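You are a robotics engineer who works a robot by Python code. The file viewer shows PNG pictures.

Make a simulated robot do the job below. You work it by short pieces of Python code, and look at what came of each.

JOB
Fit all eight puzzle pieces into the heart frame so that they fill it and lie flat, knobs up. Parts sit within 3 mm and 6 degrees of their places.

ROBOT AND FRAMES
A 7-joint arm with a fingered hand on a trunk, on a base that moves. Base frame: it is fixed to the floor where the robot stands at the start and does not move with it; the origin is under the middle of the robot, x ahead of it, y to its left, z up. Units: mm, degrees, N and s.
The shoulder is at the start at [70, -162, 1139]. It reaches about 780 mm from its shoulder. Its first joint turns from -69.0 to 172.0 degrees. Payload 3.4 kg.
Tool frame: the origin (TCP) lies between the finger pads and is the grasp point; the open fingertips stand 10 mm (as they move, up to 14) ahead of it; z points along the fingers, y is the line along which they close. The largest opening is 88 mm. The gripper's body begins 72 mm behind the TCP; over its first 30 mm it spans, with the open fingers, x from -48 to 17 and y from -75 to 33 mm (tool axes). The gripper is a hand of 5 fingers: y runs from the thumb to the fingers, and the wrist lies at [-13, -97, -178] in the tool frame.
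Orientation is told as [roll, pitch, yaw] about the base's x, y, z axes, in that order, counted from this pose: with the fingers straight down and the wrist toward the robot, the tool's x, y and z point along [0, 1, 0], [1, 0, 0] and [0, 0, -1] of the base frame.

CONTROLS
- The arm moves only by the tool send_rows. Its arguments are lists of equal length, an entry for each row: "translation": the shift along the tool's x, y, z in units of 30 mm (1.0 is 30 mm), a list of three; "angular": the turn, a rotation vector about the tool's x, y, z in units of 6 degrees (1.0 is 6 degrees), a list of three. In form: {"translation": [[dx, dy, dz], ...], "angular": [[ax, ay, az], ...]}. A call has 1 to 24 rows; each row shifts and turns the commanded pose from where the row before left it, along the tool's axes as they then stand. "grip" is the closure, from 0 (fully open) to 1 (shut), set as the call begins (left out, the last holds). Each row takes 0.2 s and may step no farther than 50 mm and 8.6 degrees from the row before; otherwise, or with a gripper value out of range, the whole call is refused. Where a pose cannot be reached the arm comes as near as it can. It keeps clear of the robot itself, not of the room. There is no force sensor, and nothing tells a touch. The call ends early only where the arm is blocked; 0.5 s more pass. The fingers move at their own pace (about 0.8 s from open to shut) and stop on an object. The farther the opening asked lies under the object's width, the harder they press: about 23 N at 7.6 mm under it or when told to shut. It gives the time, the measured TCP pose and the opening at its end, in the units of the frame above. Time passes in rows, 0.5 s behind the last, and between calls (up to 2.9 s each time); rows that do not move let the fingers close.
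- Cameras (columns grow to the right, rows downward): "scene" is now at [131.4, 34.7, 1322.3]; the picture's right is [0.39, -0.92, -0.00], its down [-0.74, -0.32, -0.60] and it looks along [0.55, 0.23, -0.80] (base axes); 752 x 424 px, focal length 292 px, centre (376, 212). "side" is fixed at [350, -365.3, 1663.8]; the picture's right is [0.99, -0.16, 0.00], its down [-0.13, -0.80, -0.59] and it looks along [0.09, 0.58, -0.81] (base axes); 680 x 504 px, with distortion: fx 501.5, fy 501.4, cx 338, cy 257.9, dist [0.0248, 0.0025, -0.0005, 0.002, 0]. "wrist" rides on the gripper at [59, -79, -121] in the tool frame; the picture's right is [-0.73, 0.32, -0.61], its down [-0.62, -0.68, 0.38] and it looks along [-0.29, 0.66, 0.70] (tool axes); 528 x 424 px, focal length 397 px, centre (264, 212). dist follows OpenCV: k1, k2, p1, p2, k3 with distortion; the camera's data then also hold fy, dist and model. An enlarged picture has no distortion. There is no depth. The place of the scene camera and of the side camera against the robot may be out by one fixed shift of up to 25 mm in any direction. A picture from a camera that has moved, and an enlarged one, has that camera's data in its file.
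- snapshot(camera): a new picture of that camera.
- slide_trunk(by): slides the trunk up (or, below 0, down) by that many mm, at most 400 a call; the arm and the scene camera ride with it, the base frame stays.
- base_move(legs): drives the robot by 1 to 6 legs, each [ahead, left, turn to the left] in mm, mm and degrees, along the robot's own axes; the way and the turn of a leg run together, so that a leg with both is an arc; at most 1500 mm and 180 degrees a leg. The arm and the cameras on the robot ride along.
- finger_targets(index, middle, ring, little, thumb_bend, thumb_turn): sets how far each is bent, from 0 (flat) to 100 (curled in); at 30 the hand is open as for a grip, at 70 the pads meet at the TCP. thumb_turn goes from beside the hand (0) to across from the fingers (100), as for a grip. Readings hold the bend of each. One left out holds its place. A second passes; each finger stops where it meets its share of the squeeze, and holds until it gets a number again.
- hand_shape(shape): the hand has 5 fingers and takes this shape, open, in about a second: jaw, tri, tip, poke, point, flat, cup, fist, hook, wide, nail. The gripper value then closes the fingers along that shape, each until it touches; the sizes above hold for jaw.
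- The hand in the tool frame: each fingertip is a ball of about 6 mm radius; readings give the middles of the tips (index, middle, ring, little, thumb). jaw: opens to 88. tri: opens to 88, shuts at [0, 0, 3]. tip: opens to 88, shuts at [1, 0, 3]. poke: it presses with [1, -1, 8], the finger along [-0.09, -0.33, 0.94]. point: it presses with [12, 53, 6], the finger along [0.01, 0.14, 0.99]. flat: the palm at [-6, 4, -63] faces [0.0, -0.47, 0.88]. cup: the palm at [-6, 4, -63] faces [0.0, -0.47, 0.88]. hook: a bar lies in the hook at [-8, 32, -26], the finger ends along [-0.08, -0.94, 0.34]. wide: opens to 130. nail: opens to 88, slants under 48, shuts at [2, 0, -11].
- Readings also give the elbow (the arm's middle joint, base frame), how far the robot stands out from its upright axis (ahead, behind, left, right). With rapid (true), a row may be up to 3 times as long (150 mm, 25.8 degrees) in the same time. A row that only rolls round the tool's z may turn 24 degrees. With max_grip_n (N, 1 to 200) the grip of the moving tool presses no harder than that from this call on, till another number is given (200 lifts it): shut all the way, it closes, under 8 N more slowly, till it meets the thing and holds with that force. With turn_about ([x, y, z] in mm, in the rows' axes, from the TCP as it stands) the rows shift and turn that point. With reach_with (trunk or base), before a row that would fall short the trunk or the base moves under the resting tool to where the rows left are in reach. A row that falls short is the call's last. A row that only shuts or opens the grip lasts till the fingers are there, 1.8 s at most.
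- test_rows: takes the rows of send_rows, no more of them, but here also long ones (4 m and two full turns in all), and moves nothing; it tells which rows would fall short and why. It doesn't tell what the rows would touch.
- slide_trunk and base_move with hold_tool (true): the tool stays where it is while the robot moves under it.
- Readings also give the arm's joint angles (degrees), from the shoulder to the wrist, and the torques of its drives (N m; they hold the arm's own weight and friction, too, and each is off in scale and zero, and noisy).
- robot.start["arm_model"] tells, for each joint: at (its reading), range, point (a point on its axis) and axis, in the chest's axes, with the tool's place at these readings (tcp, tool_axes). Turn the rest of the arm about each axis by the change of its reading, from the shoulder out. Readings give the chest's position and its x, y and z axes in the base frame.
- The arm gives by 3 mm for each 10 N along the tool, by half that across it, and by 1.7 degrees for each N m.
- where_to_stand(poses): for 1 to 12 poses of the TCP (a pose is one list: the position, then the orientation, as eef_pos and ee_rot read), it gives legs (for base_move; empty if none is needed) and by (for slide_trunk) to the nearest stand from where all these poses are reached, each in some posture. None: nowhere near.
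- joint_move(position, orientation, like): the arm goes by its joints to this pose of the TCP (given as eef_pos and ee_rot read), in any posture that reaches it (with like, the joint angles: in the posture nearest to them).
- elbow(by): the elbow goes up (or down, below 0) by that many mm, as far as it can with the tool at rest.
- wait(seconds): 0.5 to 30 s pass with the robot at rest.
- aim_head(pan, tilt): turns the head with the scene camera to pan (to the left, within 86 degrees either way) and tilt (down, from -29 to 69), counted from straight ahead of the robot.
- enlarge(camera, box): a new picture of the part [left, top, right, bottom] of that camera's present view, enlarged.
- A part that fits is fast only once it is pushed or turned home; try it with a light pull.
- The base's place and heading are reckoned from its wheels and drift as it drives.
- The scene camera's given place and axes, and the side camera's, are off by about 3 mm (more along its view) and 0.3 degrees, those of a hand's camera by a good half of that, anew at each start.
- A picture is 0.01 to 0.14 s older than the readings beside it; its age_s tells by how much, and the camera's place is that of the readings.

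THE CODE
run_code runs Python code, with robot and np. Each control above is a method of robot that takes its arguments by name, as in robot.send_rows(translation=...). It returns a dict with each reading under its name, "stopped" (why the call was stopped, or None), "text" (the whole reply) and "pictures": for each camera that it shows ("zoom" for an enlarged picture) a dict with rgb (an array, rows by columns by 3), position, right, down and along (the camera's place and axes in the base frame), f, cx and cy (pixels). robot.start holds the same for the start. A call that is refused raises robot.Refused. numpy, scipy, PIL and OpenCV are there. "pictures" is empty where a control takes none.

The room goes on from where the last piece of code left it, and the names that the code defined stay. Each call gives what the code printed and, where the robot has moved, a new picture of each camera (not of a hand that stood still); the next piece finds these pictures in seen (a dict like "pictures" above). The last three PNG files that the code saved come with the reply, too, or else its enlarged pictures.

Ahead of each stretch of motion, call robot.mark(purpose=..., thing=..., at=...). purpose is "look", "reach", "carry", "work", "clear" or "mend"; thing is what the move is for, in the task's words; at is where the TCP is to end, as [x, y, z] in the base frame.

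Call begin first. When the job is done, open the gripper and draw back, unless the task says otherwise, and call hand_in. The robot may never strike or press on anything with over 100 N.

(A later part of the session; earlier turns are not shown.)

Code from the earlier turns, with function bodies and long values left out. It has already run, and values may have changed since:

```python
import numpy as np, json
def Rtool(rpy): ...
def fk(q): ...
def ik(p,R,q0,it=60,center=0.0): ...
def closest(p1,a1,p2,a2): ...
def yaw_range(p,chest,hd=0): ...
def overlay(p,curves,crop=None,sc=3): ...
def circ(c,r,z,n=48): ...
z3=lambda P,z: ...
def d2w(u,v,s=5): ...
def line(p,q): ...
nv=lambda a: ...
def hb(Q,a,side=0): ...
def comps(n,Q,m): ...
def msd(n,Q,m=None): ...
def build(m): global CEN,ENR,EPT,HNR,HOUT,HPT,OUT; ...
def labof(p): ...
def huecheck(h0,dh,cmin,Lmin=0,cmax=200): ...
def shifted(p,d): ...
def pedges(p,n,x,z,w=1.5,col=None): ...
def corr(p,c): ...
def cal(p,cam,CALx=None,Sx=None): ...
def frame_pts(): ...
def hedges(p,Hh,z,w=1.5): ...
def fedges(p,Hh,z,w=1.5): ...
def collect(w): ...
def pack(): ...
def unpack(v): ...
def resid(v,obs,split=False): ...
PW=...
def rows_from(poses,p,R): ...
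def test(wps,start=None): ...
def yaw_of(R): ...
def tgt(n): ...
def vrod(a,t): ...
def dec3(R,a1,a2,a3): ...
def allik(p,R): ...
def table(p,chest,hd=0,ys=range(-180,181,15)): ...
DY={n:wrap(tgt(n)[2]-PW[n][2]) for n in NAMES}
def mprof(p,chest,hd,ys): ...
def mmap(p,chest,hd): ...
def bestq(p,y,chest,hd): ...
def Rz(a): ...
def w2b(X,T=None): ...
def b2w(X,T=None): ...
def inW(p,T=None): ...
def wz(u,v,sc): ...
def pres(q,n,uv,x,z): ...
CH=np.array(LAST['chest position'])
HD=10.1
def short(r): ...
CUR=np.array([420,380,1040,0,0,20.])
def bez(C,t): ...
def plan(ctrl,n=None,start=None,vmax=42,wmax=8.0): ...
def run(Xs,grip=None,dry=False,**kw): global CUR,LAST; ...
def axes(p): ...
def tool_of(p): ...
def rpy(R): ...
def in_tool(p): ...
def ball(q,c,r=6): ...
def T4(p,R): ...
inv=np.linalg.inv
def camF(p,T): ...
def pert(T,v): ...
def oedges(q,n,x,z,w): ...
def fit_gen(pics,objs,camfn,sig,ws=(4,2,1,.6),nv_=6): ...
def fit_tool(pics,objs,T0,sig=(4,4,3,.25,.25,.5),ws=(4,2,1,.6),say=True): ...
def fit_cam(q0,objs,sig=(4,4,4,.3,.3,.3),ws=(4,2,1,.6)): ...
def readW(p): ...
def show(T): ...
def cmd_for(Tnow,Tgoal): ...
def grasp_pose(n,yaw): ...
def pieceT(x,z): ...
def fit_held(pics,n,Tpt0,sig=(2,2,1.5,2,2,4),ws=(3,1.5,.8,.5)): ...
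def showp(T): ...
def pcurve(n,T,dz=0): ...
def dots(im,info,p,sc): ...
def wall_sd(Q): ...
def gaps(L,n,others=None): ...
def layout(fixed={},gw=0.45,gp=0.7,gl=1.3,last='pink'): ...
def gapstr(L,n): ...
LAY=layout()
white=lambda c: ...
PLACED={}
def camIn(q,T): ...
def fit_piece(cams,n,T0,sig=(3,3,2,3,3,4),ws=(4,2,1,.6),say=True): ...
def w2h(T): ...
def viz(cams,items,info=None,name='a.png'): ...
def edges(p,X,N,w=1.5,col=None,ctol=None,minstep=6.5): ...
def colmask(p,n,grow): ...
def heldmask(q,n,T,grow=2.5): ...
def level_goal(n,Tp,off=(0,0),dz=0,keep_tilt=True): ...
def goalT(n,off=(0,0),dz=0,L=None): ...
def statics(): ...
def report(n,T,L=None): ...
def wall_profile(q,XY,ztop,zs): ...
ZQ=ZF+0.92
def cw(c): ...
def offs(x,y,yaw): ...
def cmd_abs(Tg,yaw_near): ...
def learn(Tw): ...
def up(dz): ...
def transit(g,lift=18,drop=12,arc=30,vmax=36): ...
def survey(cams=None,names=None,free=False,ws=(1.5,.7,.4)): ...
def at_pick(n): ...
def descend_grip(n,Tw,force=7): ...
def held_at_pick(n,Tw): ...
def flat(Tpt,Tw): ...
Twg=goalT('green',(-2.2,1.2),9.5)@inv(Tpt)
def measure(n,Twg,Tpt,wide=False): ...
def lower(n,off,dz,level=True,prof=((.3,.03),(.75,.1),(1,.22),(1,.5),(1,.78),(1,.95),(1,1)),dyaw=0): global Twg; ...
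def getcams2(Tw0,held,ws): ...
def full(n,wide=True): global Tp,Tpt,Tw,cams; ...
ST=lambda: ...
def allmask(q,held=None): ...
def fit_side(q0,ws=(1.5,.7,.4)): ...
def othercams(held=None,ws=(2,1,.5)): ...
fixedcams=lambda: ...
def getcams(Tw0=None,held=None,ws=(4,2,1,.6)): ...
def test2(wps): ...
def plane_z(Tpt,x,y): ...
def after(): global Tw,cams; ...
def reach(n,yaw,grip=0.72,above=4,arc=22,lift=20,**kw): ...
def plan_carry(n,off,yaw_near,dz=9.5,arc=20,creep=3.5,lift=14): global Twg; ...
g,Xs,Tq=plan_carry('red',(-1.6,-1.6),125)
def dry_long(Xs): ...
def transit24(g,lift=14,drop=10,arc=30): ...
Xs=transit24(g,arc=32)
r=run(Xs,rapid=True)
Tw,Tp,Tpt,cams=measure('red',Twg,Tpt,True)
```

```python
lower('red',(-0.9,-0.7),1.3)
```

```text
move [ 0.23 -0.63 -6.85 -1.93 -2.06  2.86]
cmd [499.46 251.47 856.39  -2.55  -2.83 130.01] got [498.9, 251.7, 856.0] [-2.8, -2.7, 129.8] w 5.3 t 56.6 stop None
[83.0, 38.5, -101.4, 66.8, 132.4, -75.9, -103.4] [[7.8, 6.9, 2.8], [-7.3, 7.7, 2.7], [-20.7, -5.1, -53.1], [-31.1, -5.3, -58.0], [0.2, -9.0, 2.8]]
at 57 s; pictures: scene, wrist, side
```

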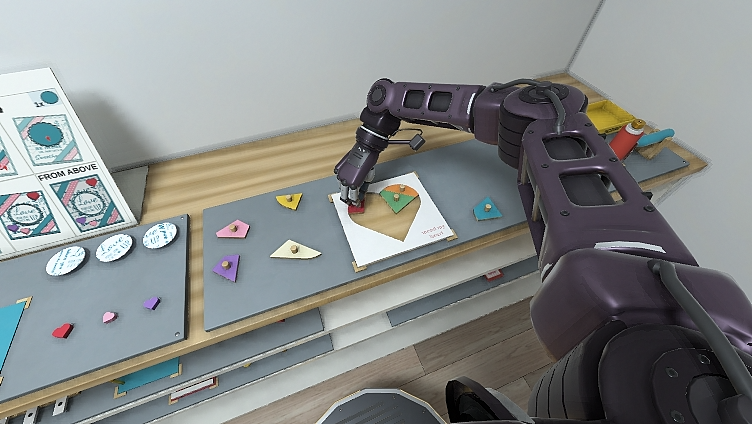

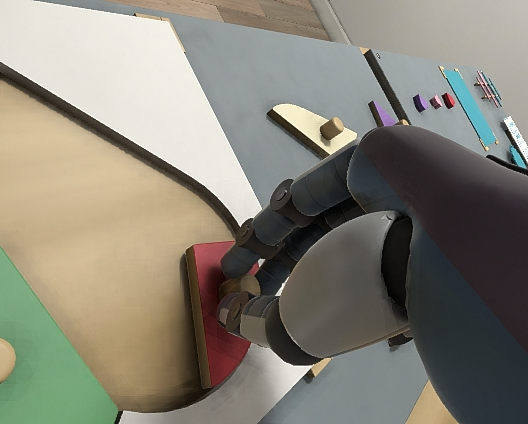

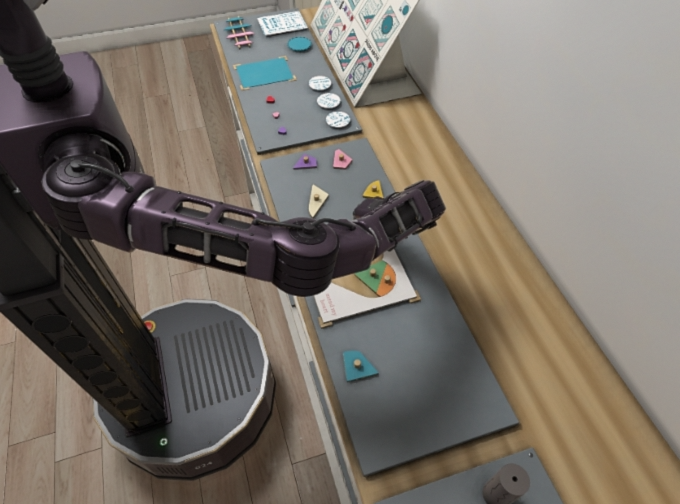

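```python
Tw,Tp,Tpt,cams=measure('red',Twg,Tpt)
```

```text
wrist 252 / 253 mad 0.08 sd [0.06 0.16 0.1  0.07 0.05 0.06] vs plan [-0.79  0.49  1.  ] vs read rot [ 0.05  0.03 -0.05]
  scene 421 / 423 mad 0.08 moved [-0.59 -0.08 -0.28]
  side: frame shift [-0.02  0.11  0.02] sd [0.05 0.04 0.05] 218 / 218 mad 0.07
 piece pts [92, 92, 65] inl 229 mad 0.08 sd [0.03 0.08 0.1  0.23 0.28 0.19]
 red off target [-1.61 -0.13 -0.52] tilt [-0.51 -0.16] above seat 2.19..2.63 gaps wall 0.69
 slip in hand [ 0.03 -0.02 -0.13  0.02  0.48  0.25]
 vision-cmd [ 0.42  3.61 -1.49 -0.22 -0.09 -0.11]
at 57 s; pictures: a.png
```

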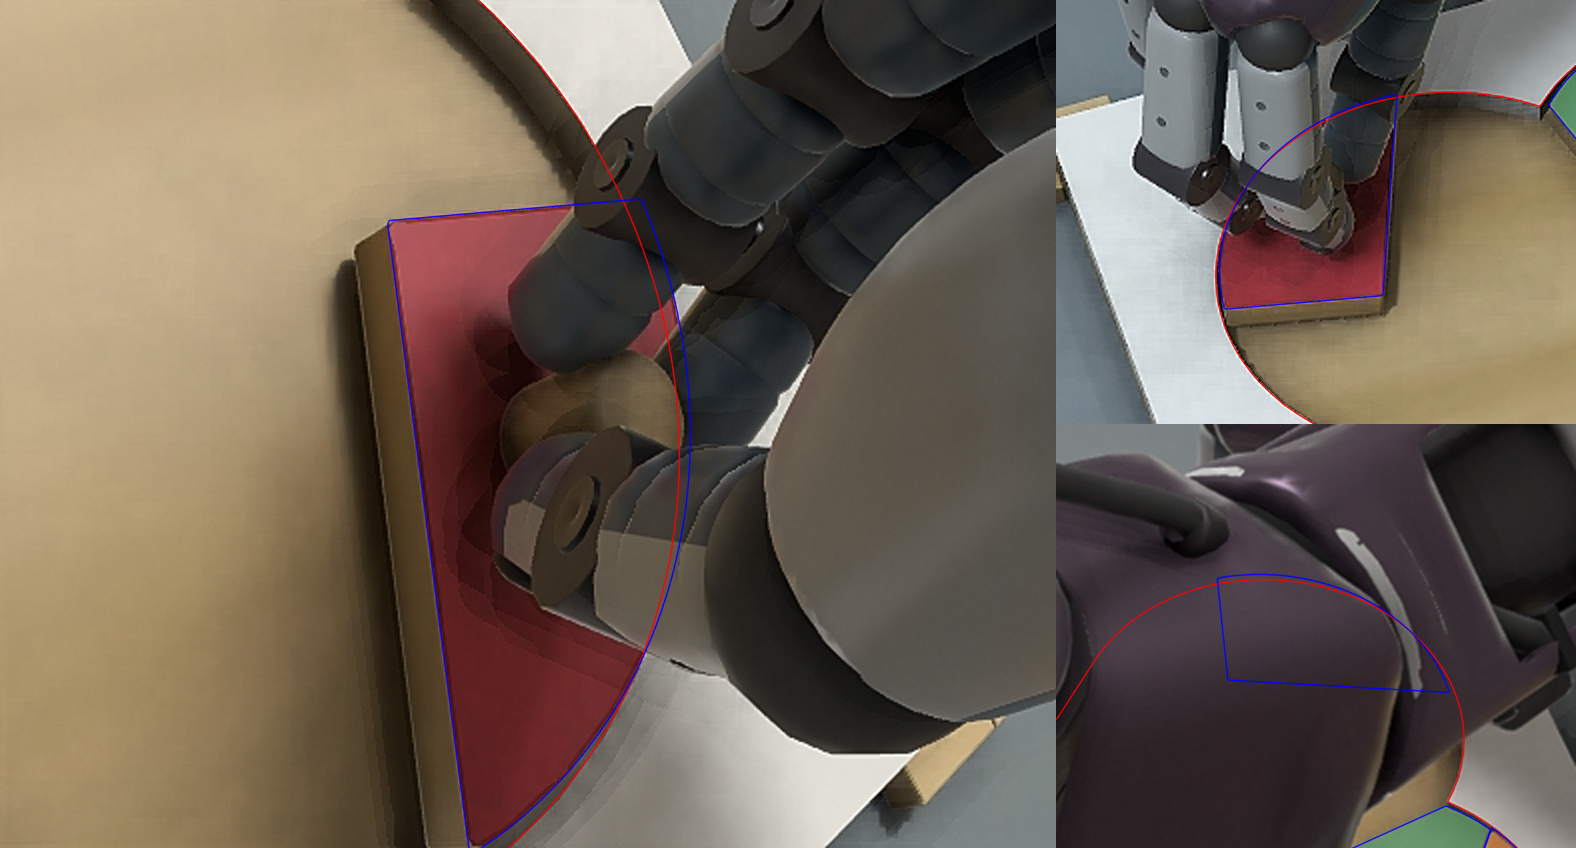

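```python
lower('red',(-0.1,0.3),0.45,level=False,prof=((.6,.15),(1,.45),(1,.8),(1,1)))
```

```text
move [ 1.43  0.65 -1.98 -0.    0.    0.52]
cmd [500.89 252.12 854.42  -2.55  -2.83 130.53] got [500.4, 252.4, 856.0] [-2.7, -2.9, 130.4] w 4.7 t 57.9 stop None
[82.6, 37.9, -101.2, 65.5, 132.4, -76.5, -104.3] [[7.5, 7.0, 3.8], [-8.0, 7.8, 3.8], [-20.4, -4.6, -53.0], [-31.1, -6.1, -57.9], [-0.8, -10.6, 1.9]]
at 58 s; pictures: scene, wrist, side
```

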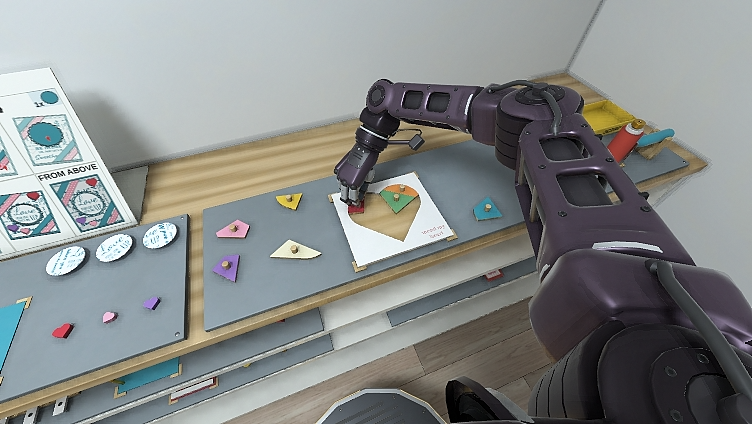

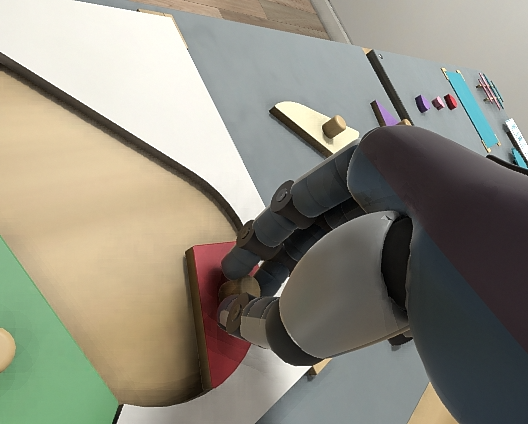

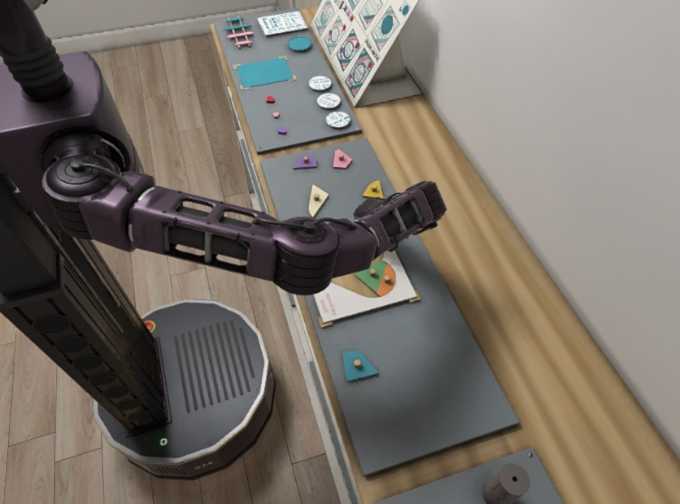

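```python
Tw,Tp,Tpt,cams=measure('red',Twg,Tpt); print(showp(Tpt),plane_z(Tpt,0,-16))
```

```text
wrist 241 / 241 mad 0.08 sd [0.06 0.18 0.11 0.07 0.06 0.06] vs plan [ 0.11 -0.45 -0.21] vs read rot [-0.05  0.03 -0.09]
  scene 419 / 422 mad 0.08 moved [-0.54 -0.09 -0.29]
  side: frame shift [-0.02  0.11  0.02] sd [0.05 0.04 0.05] 217 / 217 mad 0.07
 piece pts [92, 93, 62] inl 234 mad 0.06 sd [0.03 0.08 0.1  0.24 0.26 0.19]
 red off target [ 0.28 -0.46  0.62] tilt [-0.05  0.28] above seat 0.04..0.28 gaps wall -0.07
 slip in hand [-0.14 -0.45  0.06 -0.39 -0.47 -0.6 ]
 vision-cmd [ 0.54  3.16 -1.7  -0.15 -0.17 -0.12]
[   0.17   -1.32   11.81  175.76   -0.78 -149.22] 10.991390339428339
at 58 s; pictures: a.png
```

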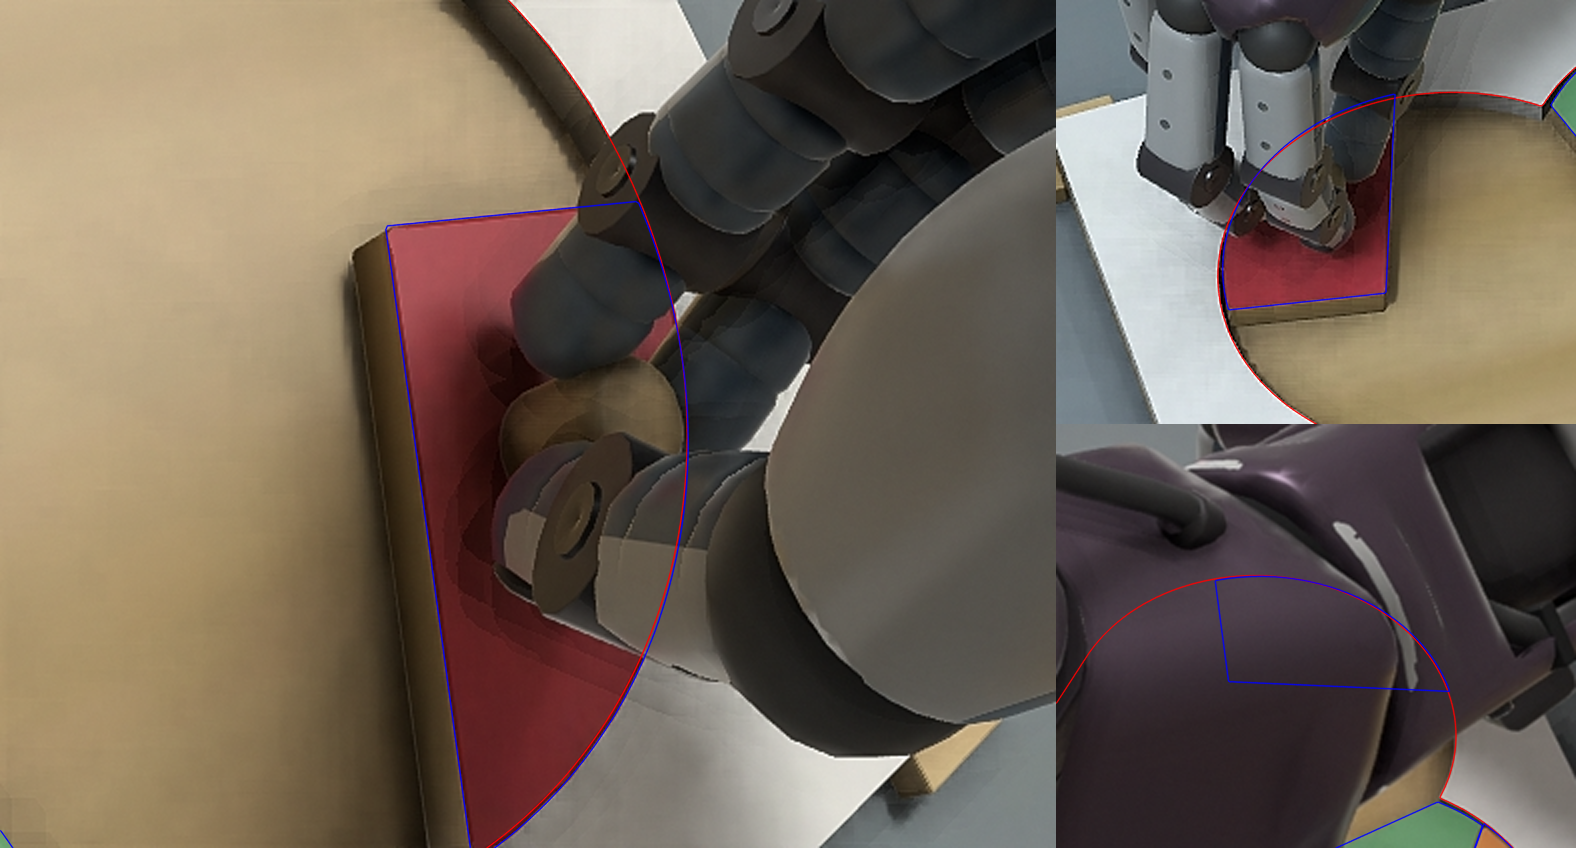

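```python
PLACED['red']=np.r_[Tp[:2,3],showp(Tp)[5]]
n='blue'; t=w2b([*tgt(n)[:2],850]); a=w2b([*PW[n][:2],847])
for y in(80,90,100,110):
    d=DY[n]
    print(y,round(y+d),bestq([*a[:2],850],y,CH,HD)[0].round(),bestq([*t[:2],853],y+d,CH,HD)[0].round(),test2([(*CUR[:2],885,CUR[5]),(*a[:2],885,y),(*a[:2],849,y),(*a[:2],880,y),(*t[:2],885,y+d+4),(*t[:2],850,y+d+4)]))
def release(n,rise=1.5,grip=0.8):
    robot.mark(purpose='clear',thing=n+' puzzle piece',at=(CUR[:3]+[0,0,25]).tolist())
    r=run([CUR+up(rise*.6),CUR+up(rise)],grip=grip); print(r['fingertips'])
release('red')
```

```text
80 -21 22.0 10.0 every row is in reach
90 -11 15.0 14.0 every row is in reach
100 -1 10.0 19.0 every row is in reach
110 9 6.0 25.0 every row is in reach
cmd [500.89 252.12 855.92  -2.55  -2.83 130.53] got [502.5, 253.5, 855.4] [-2.7, -2.9, 130.4] w 17.8 t 59.6 stop None
[[8.2, 15.4, 2.8], [-8.0, 14.5, 4.0], [-21.4, -5.5, -46.8], [-30.1, -7.3, -52.0], [-0.2, -15.4, 2.2]]
at 60 s; pictures: scene, wrist, side
```

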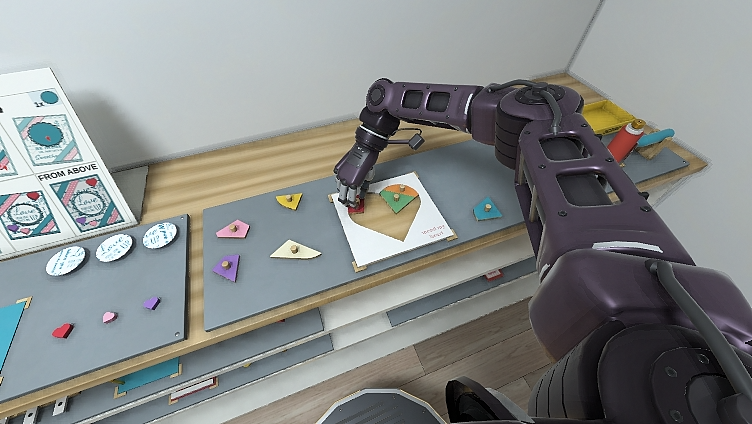

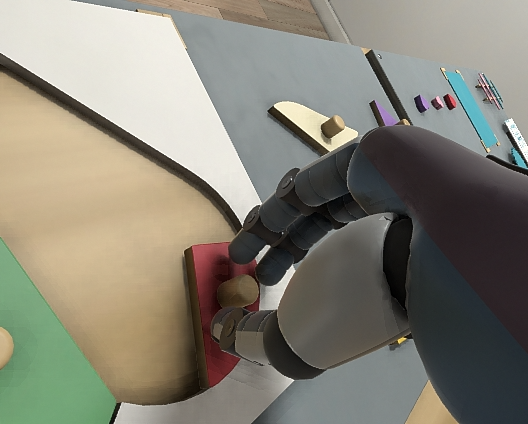

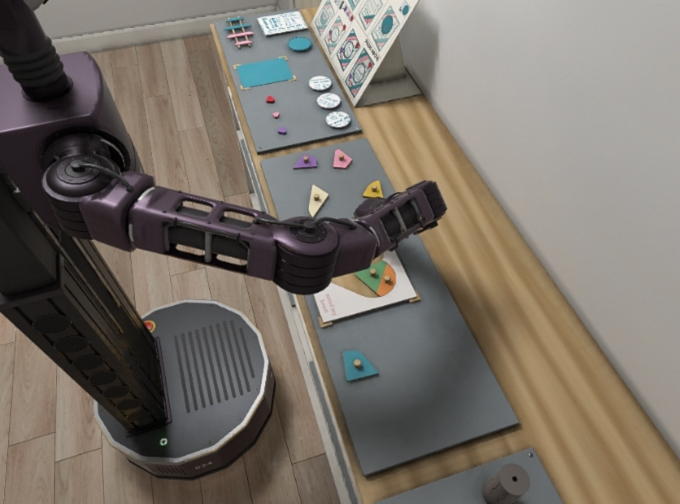

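```python
after()
```

```text
wrist 224 / 228 mad 0.09 sd [0.06 0.22 0.14 0.08 0.07 0.08] vs plan [ 0.61  0.02 -0.54] vs read rot [-0.03 -0.01  0.04]
  scene 420 / 423 mad 0.08 moved [-0.58 -0.09 -0.26]
  side: frame shift [-0.02  0.11  0.02] sd [0.05 0.04 0.05] 219 / 219 mad 0.07
orange moved [-0.28 -0.45 -0.22] pts [154, 166] inl 281 mad 0.36 sd [0.06 0.09 0.11]
green moved [-0.01 -0.04  0.02] pts [56, 188, 175] inl 405 mad 0.09 sd [0.03 0.02 0.05]
red moved [ 0.23  0.21 -0.59] pts [89, 85, 78] inl 236 mad 0.12 sd [0.03 0.02 0.07]
 orange off target [-0.09 -0.42  0.54] tilt [ 0. -0.] above seat -0.00..0.00 gaps wall -0.09 green -0.08
 green off target [-0.05 -1.29  0.79] tilt [-0.  0.] above seat 0.00..0.00 gaps wall 1.52 orange -0.08
 red off target [ 0.54 -0.28  0.03] tilt [0. 0.] above seat 0.00..0.00 gaps wall -0.08
at 60 s; pictures: a.png
```

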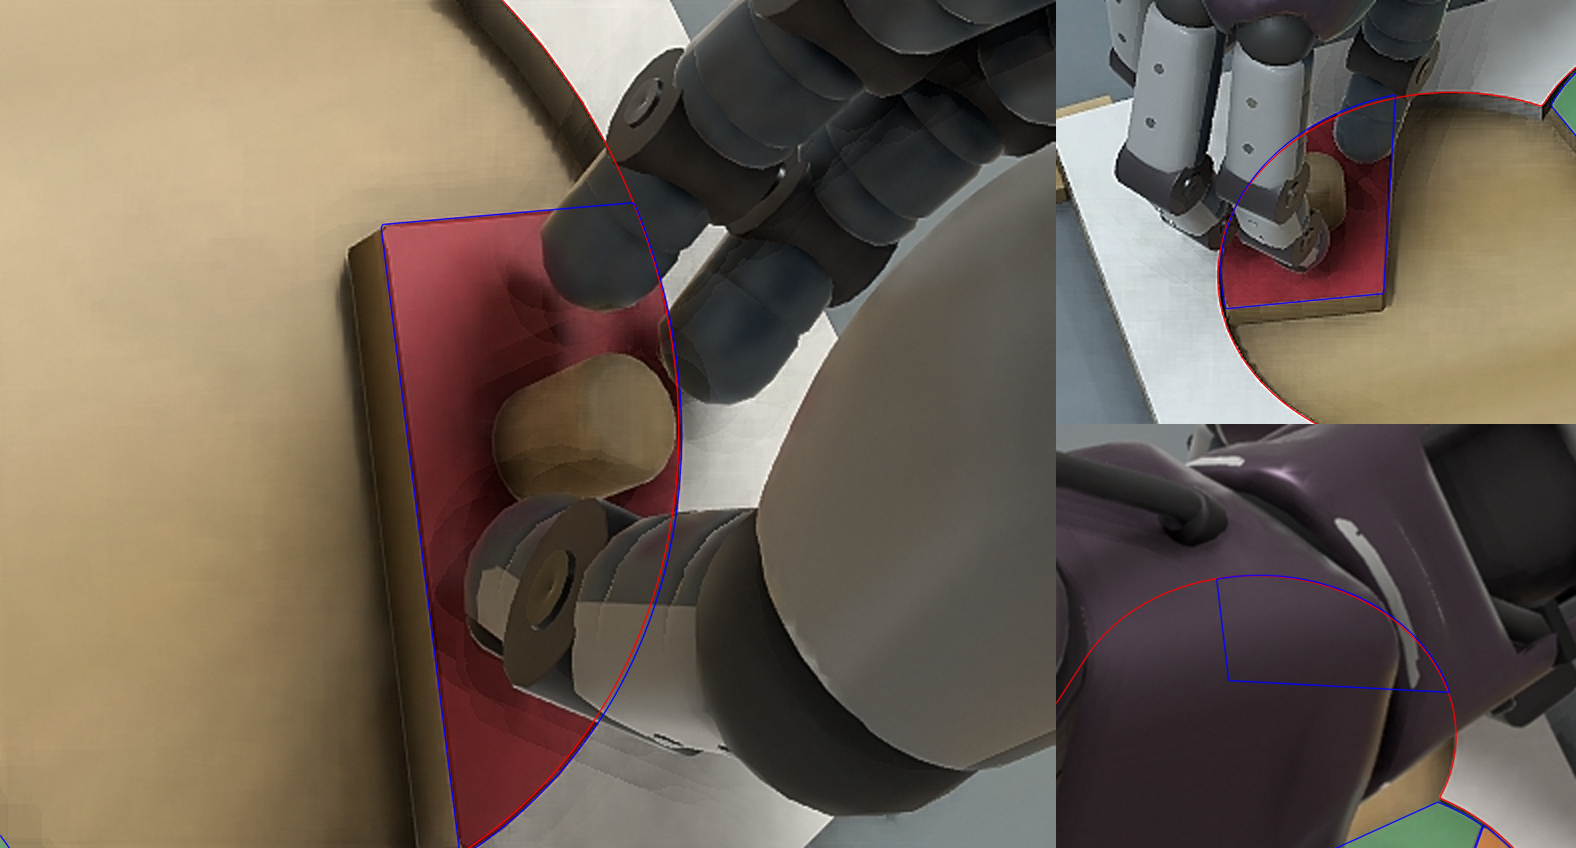

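```python
T_o,info=fit_piece(cams,'orange',pieceT(PLACED['orange'],ZQ),sig=(2,2,1,2,2,3),ws=(1.5,.8,.5)); report('orange',T_o)
reach('blue',95,arc=26)
```

```text
piece orange d [ 0.02 -0.05 -0.04  0.58 -0.    0.36] sd [0.07 0.07 0.06 0.15 0.23 0.12] n [154, 166] 279 / 320 mad 0.18
 orange off target [-0.07 -0.47  0.9 ] tilt [-0.   -0.58] above seat -0.37..0.39 gaps wall -0.29 green 0.03
[429.16 -14.   854.86   0.     0.12  94.9 ]
17 top z 890.7595127054647
every row is in reach
cmd [429.16 -14.   854.86   0.     0.12  94.9 ] got [428.1, -12.2, 855.6] [0.2, 0.1, 95.1] w 24.3 t 63.4 stop None
[[7.9, 18.6, 3.2], [-8.3, 18.0, 4.1], [-21.4, -6.1, -46.2], [-29.1, -6.1, -51.9], [-1.2, -19.6, 1.5]] [83.0, 80.1, -103.5, 79.8, 131.5, -71.4, -99.0]
at 63 s; pictures: scene, wrist, side
```

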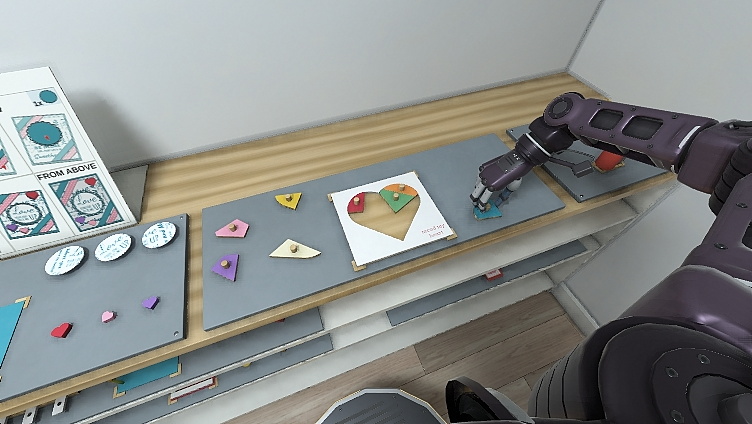

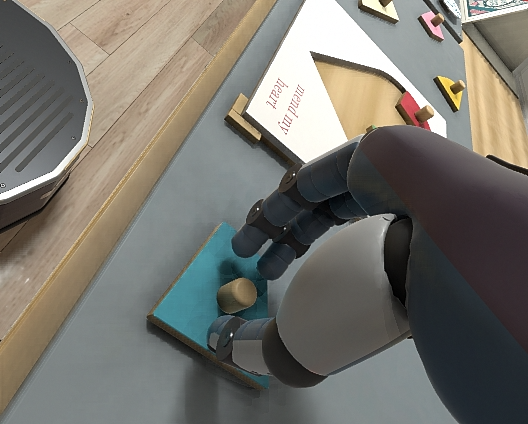

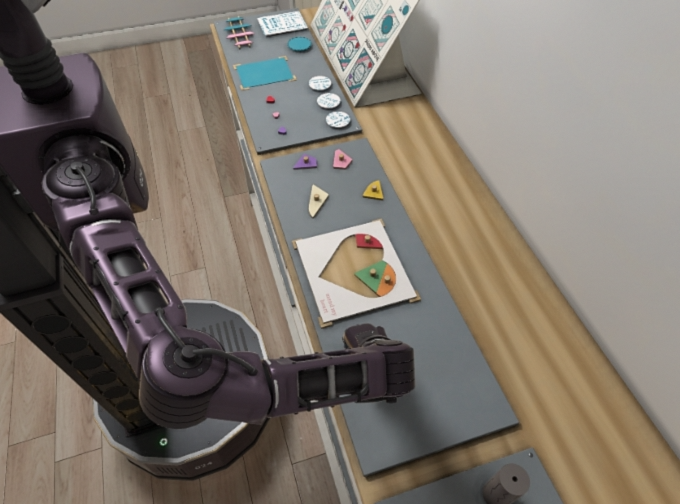

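```python
Tw=at_pick('blue'); learn(Tw)
cs,Ts=survey(free=True)
```

```text
fit ['blue', 'frame'] d [-1.47 -0.05 -0.1   0.08 -0.02  0.07] sd [0.05 0.08 0.18 0.12 0.11 0.07] n 113 / 113 mad 0.09
knob foot in tool [-1.31 -0.26 15.89] tool [428.57  -9.37 852.67   0.2    0.06  95.31]
 vision-cmd [ 1.84  2.51 -2.19  0.19 -0.06  0.24]
  scene 465 / 465 mad 0.07 moved [-0.55 -0.09 -0.15]
  side: frame shift [0.01 0.1  0.03] sd [0.03 0.03 0.03] 497 / 497 mad 0.09
orange moved [ 0.04 -0.02  0.39] pts [154, 166] inl 272 mad 0.21 sd [0.07 0.08 0.12]
green moved [-0.08  0.03 -0.11] pts [188, 191] inl 378 mad 0.05 sd [0.04 0.04 0.07]
red moved [-0.07 -0.12 -0.13] pts [142, 132] inl 261 mad 0.07 sd [0.07 0.05 0.17]
 orange off target [-0.05 -0.45  0.93] tilt [-0.05 -0.61] above seat -0.40..0.43 gaps wall -0.28 green 0.03
 green off target [-0.13 -1.24  0.68] tilt [-0.21  0.14] above seat -0.00..0.25 gaps wall 1.57 orange 0.03
 red off target [ 0.45 -0.39 -0.1 ] tilt [-0.    0.05] above seat 0.06..0.10 gaps wall 0.06
at 63 s; pictures: b.png
```

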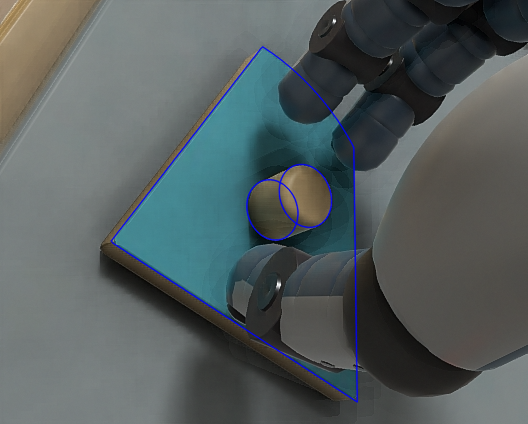

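```python
Tw=descend_grip('blue',Tw,force=5)
```

```text
corr [ 1.5   0.07 -3.9  -0.   -0.    0.  ]
cmd [430.66 -13.93 850.96   0.     0.12  94.9 ] got [430.9, -13.1, 851.6] [0.3, 0.1, 95.2] w 24.3 t 64.3 stop None
 fit ['blue', 'frame'] d [ 0.07 -0.03 -0.36  0.07  0.04  0.02] sd [0.05 0.1  0.19 0.13 0.11 0.07] n 108 / 110 mad 0.06
knob foot in tool [ 0.26 -0.18 11.64]
cmd [430.66 -13.93 850.96   0.     0.12  94.9 ] got [431.0, -13.1, 851.7] [0.3, 0.1, 95.1] w 6.1 t 65.9 stop None
[[8.1, 7.8, 2.5], [-7.1, 5.2, 3.3], [-20.9, -6.2, -49.1], [-30.3, -6.6, -55.1], [1.4, -11.1, 1.2]]
at 66 s; pictures: scene, wrist, side, 354_zoom.png, 355_zoom.png
```

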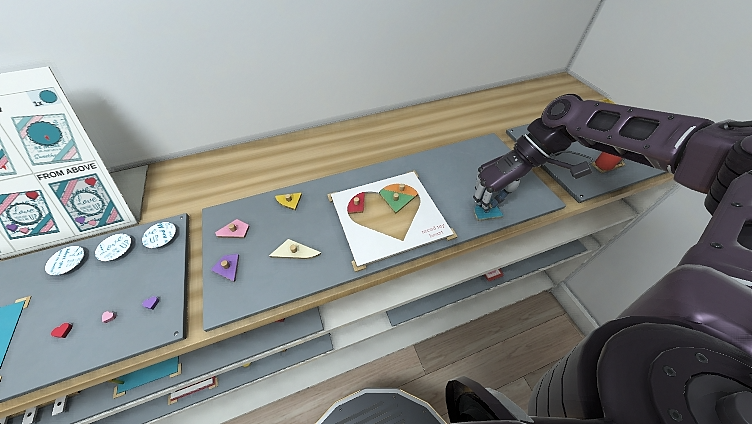

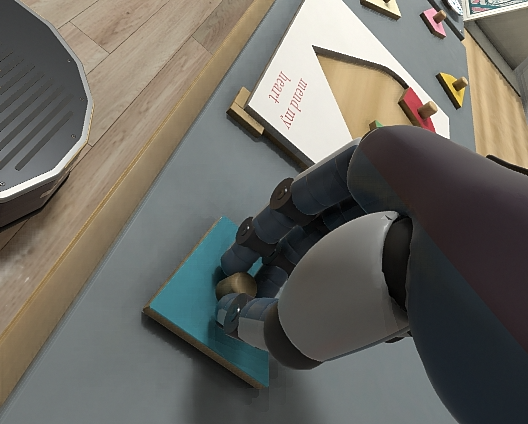

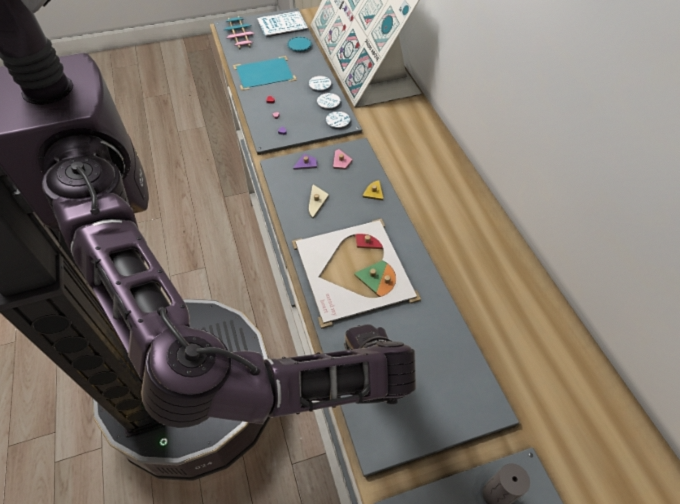

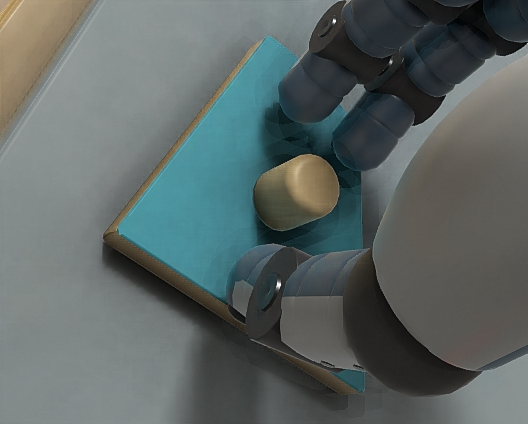

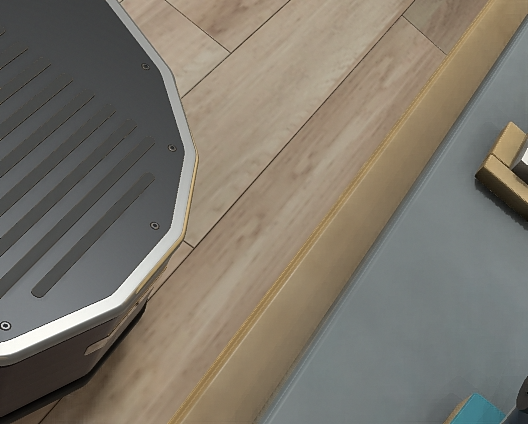

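```python
Tpt=held_at_pick('blue',Tw); print(showp(Tpt))
def placedH(): return {m:w2h(pieceT(x,0)) for m,x in PLACED.items()}
def best_entry(n,dist,L=None):
    """offset of the given length (and turn) with the widest least gap to wall and placed pieces"""
    Lh=placedH(); base=(L or LAY)[n]; best=None
    for a in range(0,360,5):
        for dy in(-1,0,1):
            Lh[n]=base+np.r_[dist*nv(a),dy]; m=min(d.min() for d in gaps(Lh,n).values())
            if best is None or m>best[0]+.02: best=(m,dist*nv(a),dy)
    Lh[n]=base+np.r_[best[1],best[2]]; print('entry',best,gapstr(Lh,n)); return best[1]
Lh=placedH(); Lh['blue']=LAY['blue']; print('at target:',gapstr(Lh,'blue'))
e=best_entry('blue',2.5)
g,Xs,Tq=plan_carry('blue',e,0,creep=0.5,arc=26); print(dry_long(Xs))
```

```text
held [-1.72 -1.43  0.73  0.04  1.2  -1.26] inl 228 230 mad 0.09 sd [0.02 0.03 0.05 0.11 0.12 0.07]
[  2.11  -1.45  10.91 179.82  -1.28  76.42]
at target: wall 0.43 green 2.00 red 0.42
entry (np.float64(1.7675277568383083), array([-2.49, -0.22]), -1) wall 2.04 green 1.97 red 1.77
[495.37 213.88 862.74   0.38  -1.1   -4.49]
22 [[431, -14, 854, 95], [431, -14, 859, 95], [432, -10, 866, 93], [435, 1, 872, 88], [439, 16, 877, 82], [444, 33, 880, 74], [449, 50, 883, 67], [453, 66, 885, 60], [458, 83, 887, 53], [463, 100, 888, 45], [468, 116, 888, 38], [472, 133, 888, 31], [477, 150, 888, 23], [482, 167, 887, 16], [487, 183, 885, 9], [491, 199, 883, 2], [494, 209, 879, -2], [495, 214, 873, -4], [495, 214, 868, -4], [495, 214, 865, -4], [495, 214, 864, -4], [495, 214, 863, -4]]
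every row is in reach
at 66 s; pictures: scene, wrist, side, 358_zoom.png, 360_zoom.png, 361_zoom.png
```

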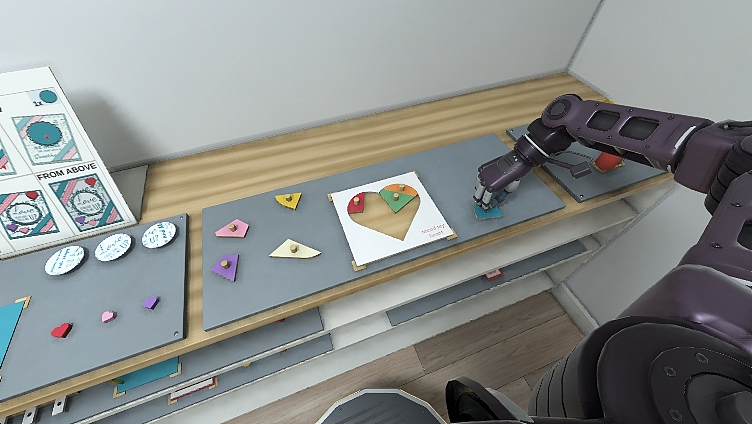

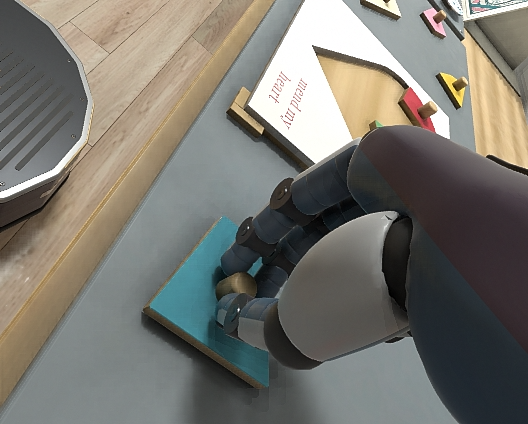

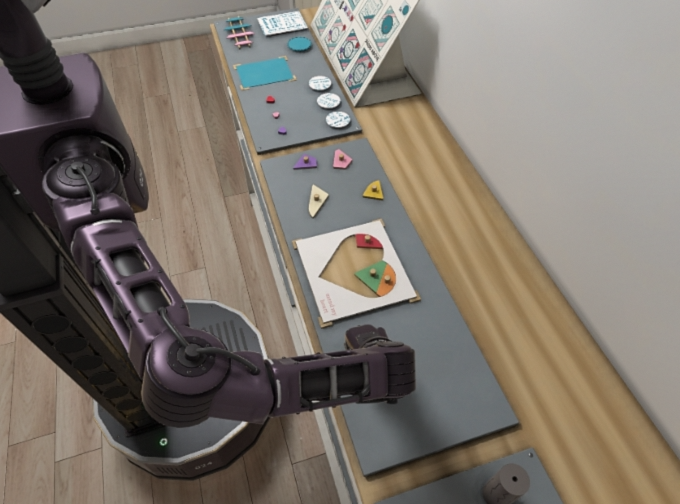

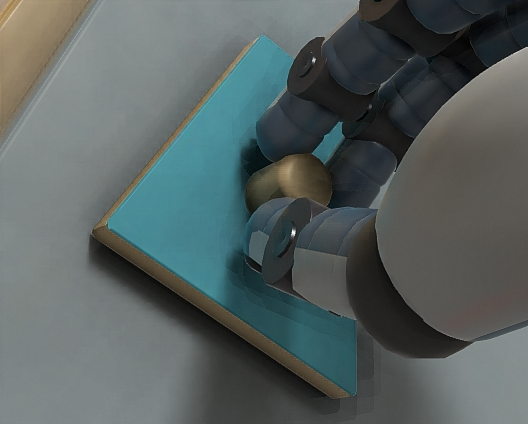

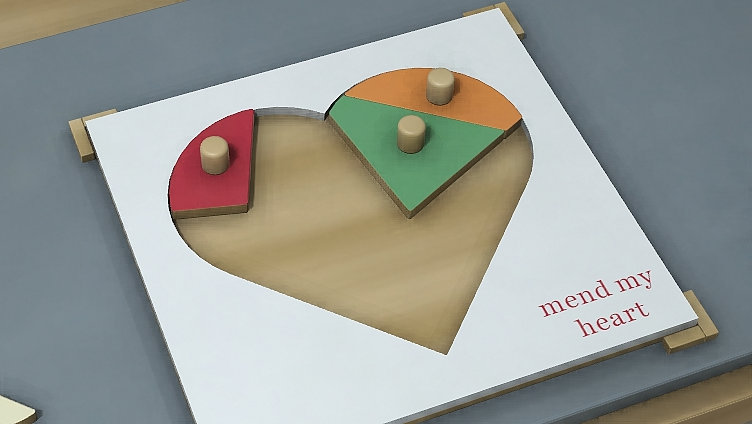

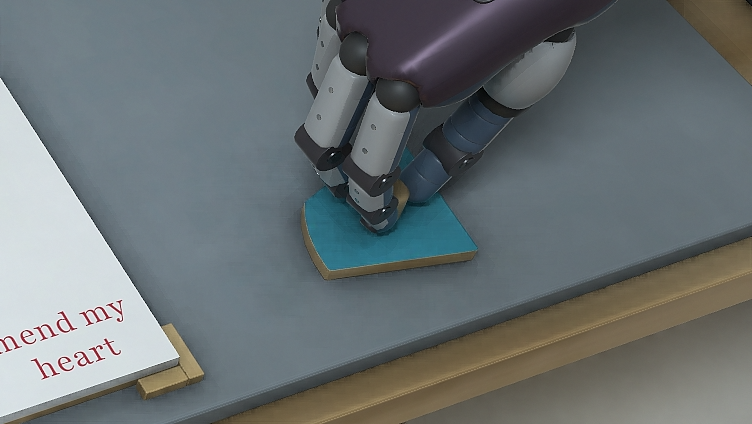

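```python
robot.mark(purpose='carry',thing='blue puzzle piece',at=(g[:3]-[0,0,9.5]).tolist())
r=run(Xs); print(r['fingertips'],r['joint angles']); Tpt=Tq
```

```text
cmd [495.37 213.88 862.74   0.38  -1.1   -4.49] got [496.7, 213.6, 864.1] [0.3, -1.0, -4.4] w 5.3 t 70.4 stop None
[[6.6, 8.4, 4.2], [-7.1, 5.2, 3.3], [-22.2, -3.5, -54.2], [-31.3, -5.0, -58.3], [-0.1, -10.5, 1.9]] [85.0, 53.6, -105.2, 119.3, 38.1, -73.3, 93.5]
at 70 s; pictures: scene, wrist, side
```

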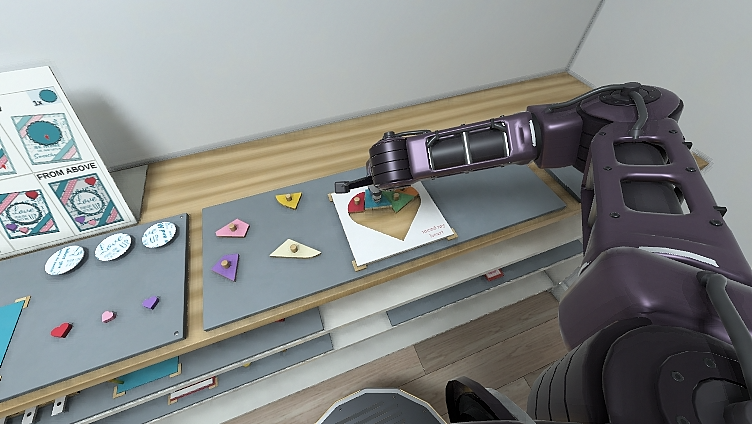

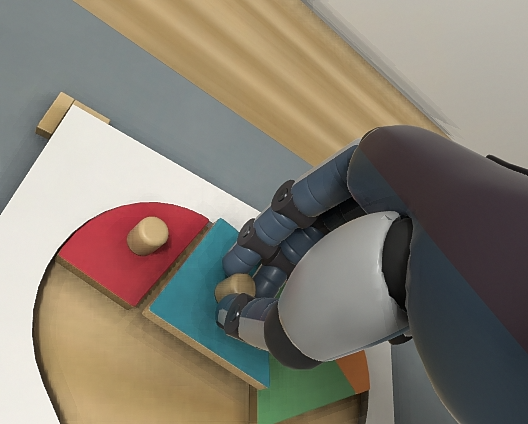

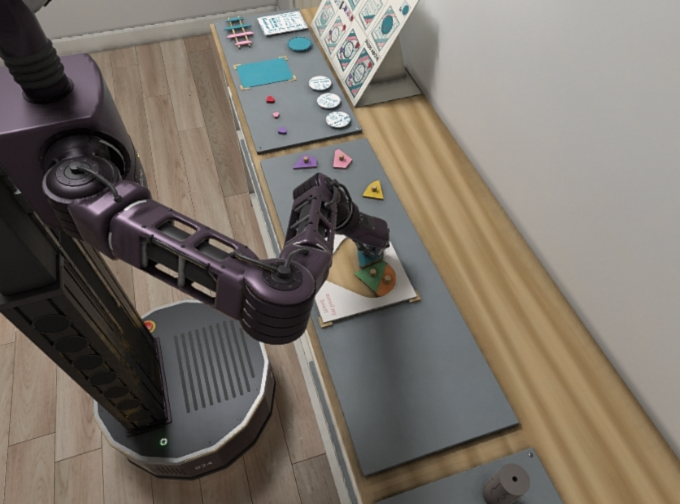

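```python
Tw,Tp,Tpt,cams=measure('blue',Twg,Tpt,True)
```

```text
wrist 159 / 159 mad 0.06 sd [0.1  0.06 0.12 0.07 0.08 0.07] vs plan [ 1.94 -0.07  0.36] vs read rot [0.   0.04 0.05]
  scene 358 / 364 mad 0.08 moved [-1.02 -0.22 -0.45]
  side: frame shift [0.02 0.1  0.01] sd [0.04 0.04 0.04] 247 / 249 mad 0.05
 piece pts [122, 124, 136, 60] inl 437 mad 0.09 sd [0.04 0.03 0.07 0.12 0.09 0.05]
 blue off target [-0.96 -0.82  0.66] tilt [1.83 0.69] above seat 7.68..10.05 gaps wall 0.58 green 1.09 red 1.23
 slip in hand [-0.26 -0.27  0.97 -0.09 -1.6  -0.49]
 vision-cmd [ 3.96  0.5  -1.26 -0.21  0.16  0.17]
at 70 s; pictures: a.png
```

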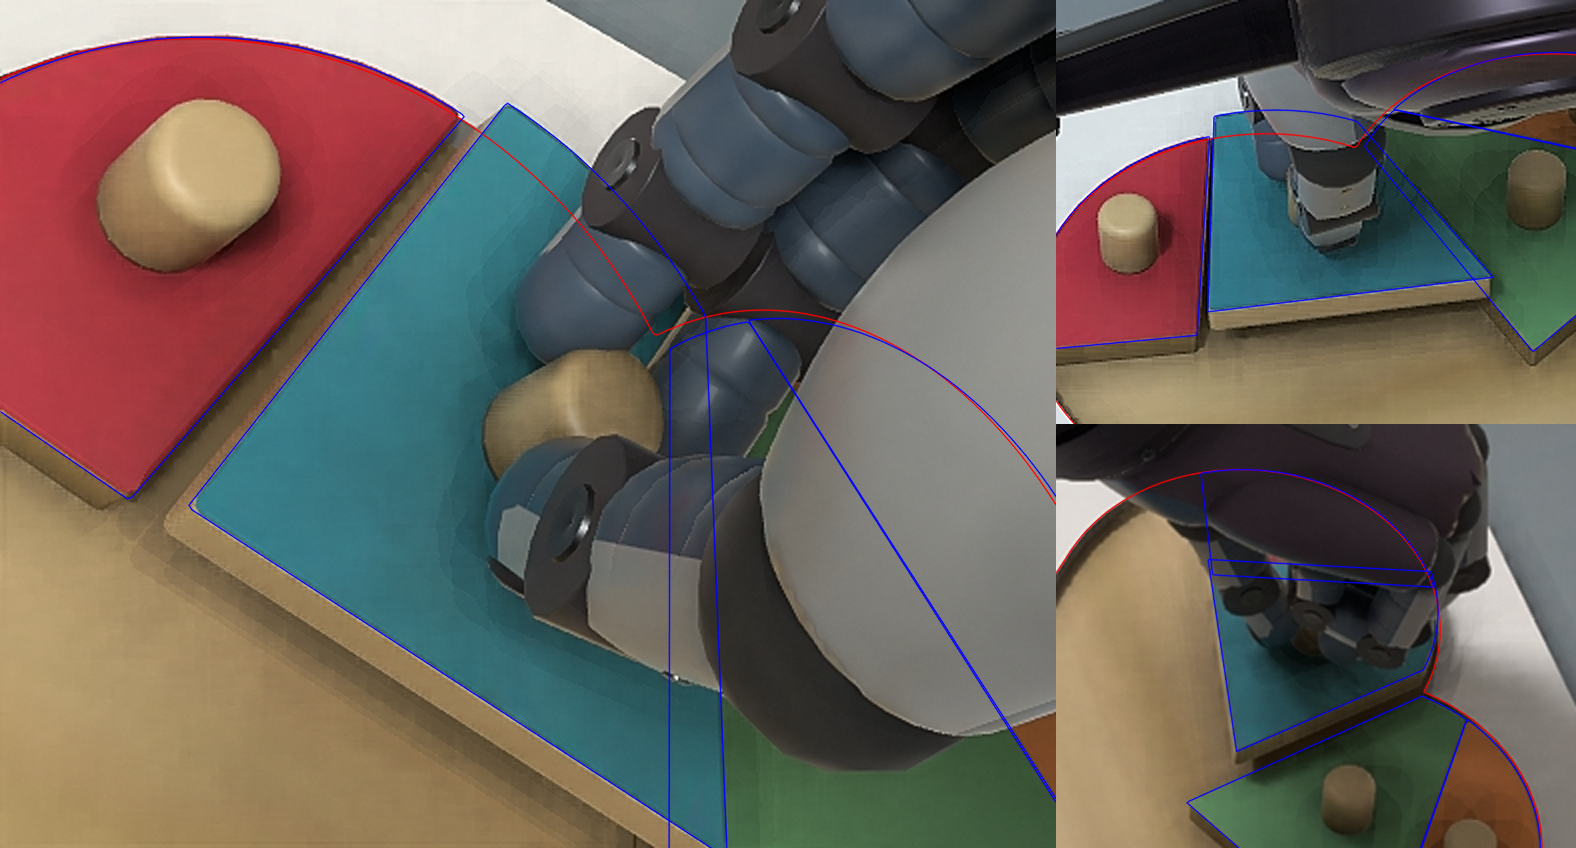

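```python
lower('blue',(-2.0,-0.2),1.1,dyaw=-0.6)
```

```text
move [-1.55  0.29 -7.76  0.83 -1.77 -1.3 ]
cmd [493.82 214.18 854.97   1.21  -2.87  -5.78] got [493.8, 214.4, 855.8] [1.0, -2.7, -5.7] w 5.3 t 72.0 stop None
[82.9, 53.5, -105.4, 120.2, 33.8, -74.2, 97.2] [[6.6, 8.4, 4.2], [-7.1, 5.2, 3.3], [-22.2, -3.5, -54.2], [-31.3, -5.0, -58.3], [-0.1, -10.5, 1.9]]
at 72 s; pictures: scene, wrist, side
```

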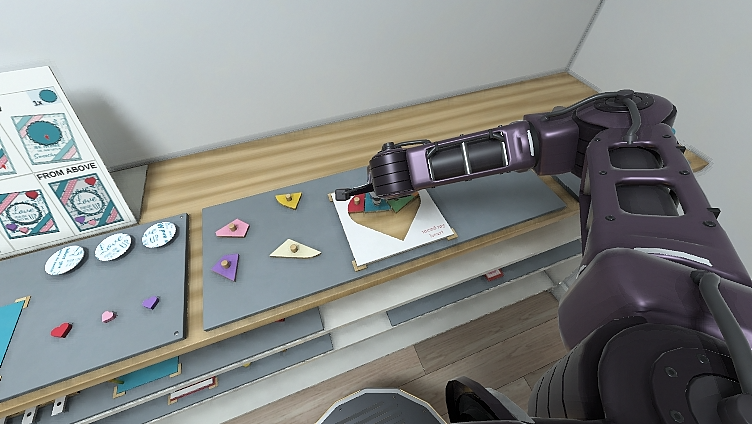

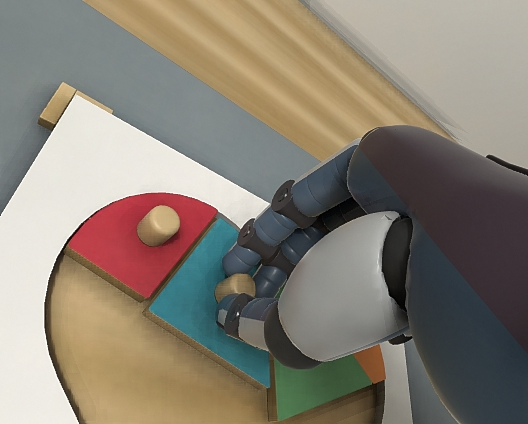

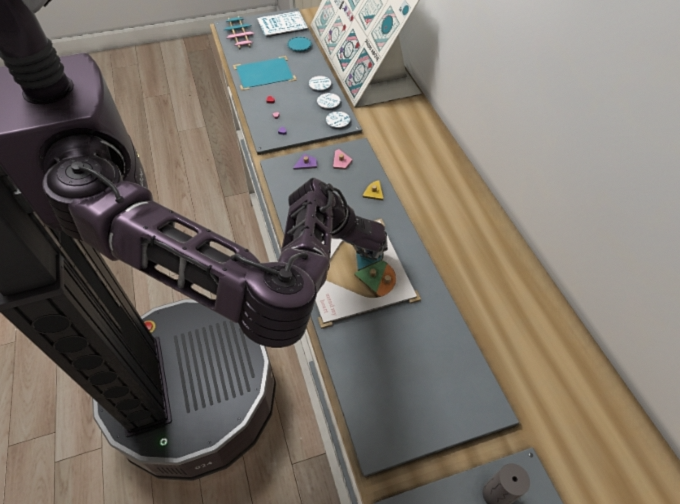

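```python
full('blue',False)
```

```text
wrist 156 / 156 mad 0.07 sd [0.09 0.05 0.1  0.06 0.07 0.07] vs plan [-0.93 -0.15 -0.88] vs read rot [0.06 0.08 0.07]
  scene 343 / 344 mad 0.09 moved [-0.82 -0.14 -0.33]
  side: frame shift [-0.    0.11 -0.  ] sd [0.04 0.04 0.04] 248 / 251 mad 0.06
 piece pts [122, 124, 130, 55] inl 424 mad 0.17 sd [0.04 0.03 0.08 0.13 0.1  0.06]
 blue off target [-2.99 -0.19 -0.6 ] tilt [0.06 0.18] above seat 0.15..0.35 gaps wall 2.44 green 2.19 red 2.00
 slip in hand [ 0.01 -0.05 -0.01 -0.1  -0.04 -0.08]
 vision-cmd [ 3.03  0.35 -2.14 -0.29  0.18  0.1 ]
orange moved [-0.07 -0.07 -0.24] pts [13, 160] inl 154 mad 0.30 sd [0.06 0.09 0.13]
green moved [0.14 0.04 0.16] pts [10, 39, 94, 191] inl 326 mad 0.15 sd [0.03 0.03 0.07]
red moved [0.17 0.07 0.04] pts [82, 142, 124] inl 314 mad 0.11 sd [0.02 0.02 0.06]
 orange off target [-0.14 -0.5   0.69] tilt [-0. -0.] above seat -0.00..0.00 gaps wall -0.23 green -0.04
 green off target [ 0.01 -1.23  0.85] tilt [ 0. -0.] above seat 0.00..0.00 gaps wall 1.43 orange -0.03
 red off target [ 0.62 -0.34 -0.06] tilt [ 0. -0.] above seat -0.00..-0.00 gaps wall -0.13
 blue off target [-2.99 -0.19 -0.6 ] tilt [0.06 0.18] above seat 0.15..0.35 gaps wall 2.44 green 2.12 red 2.12
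at 72 s; pictures: a.png
```

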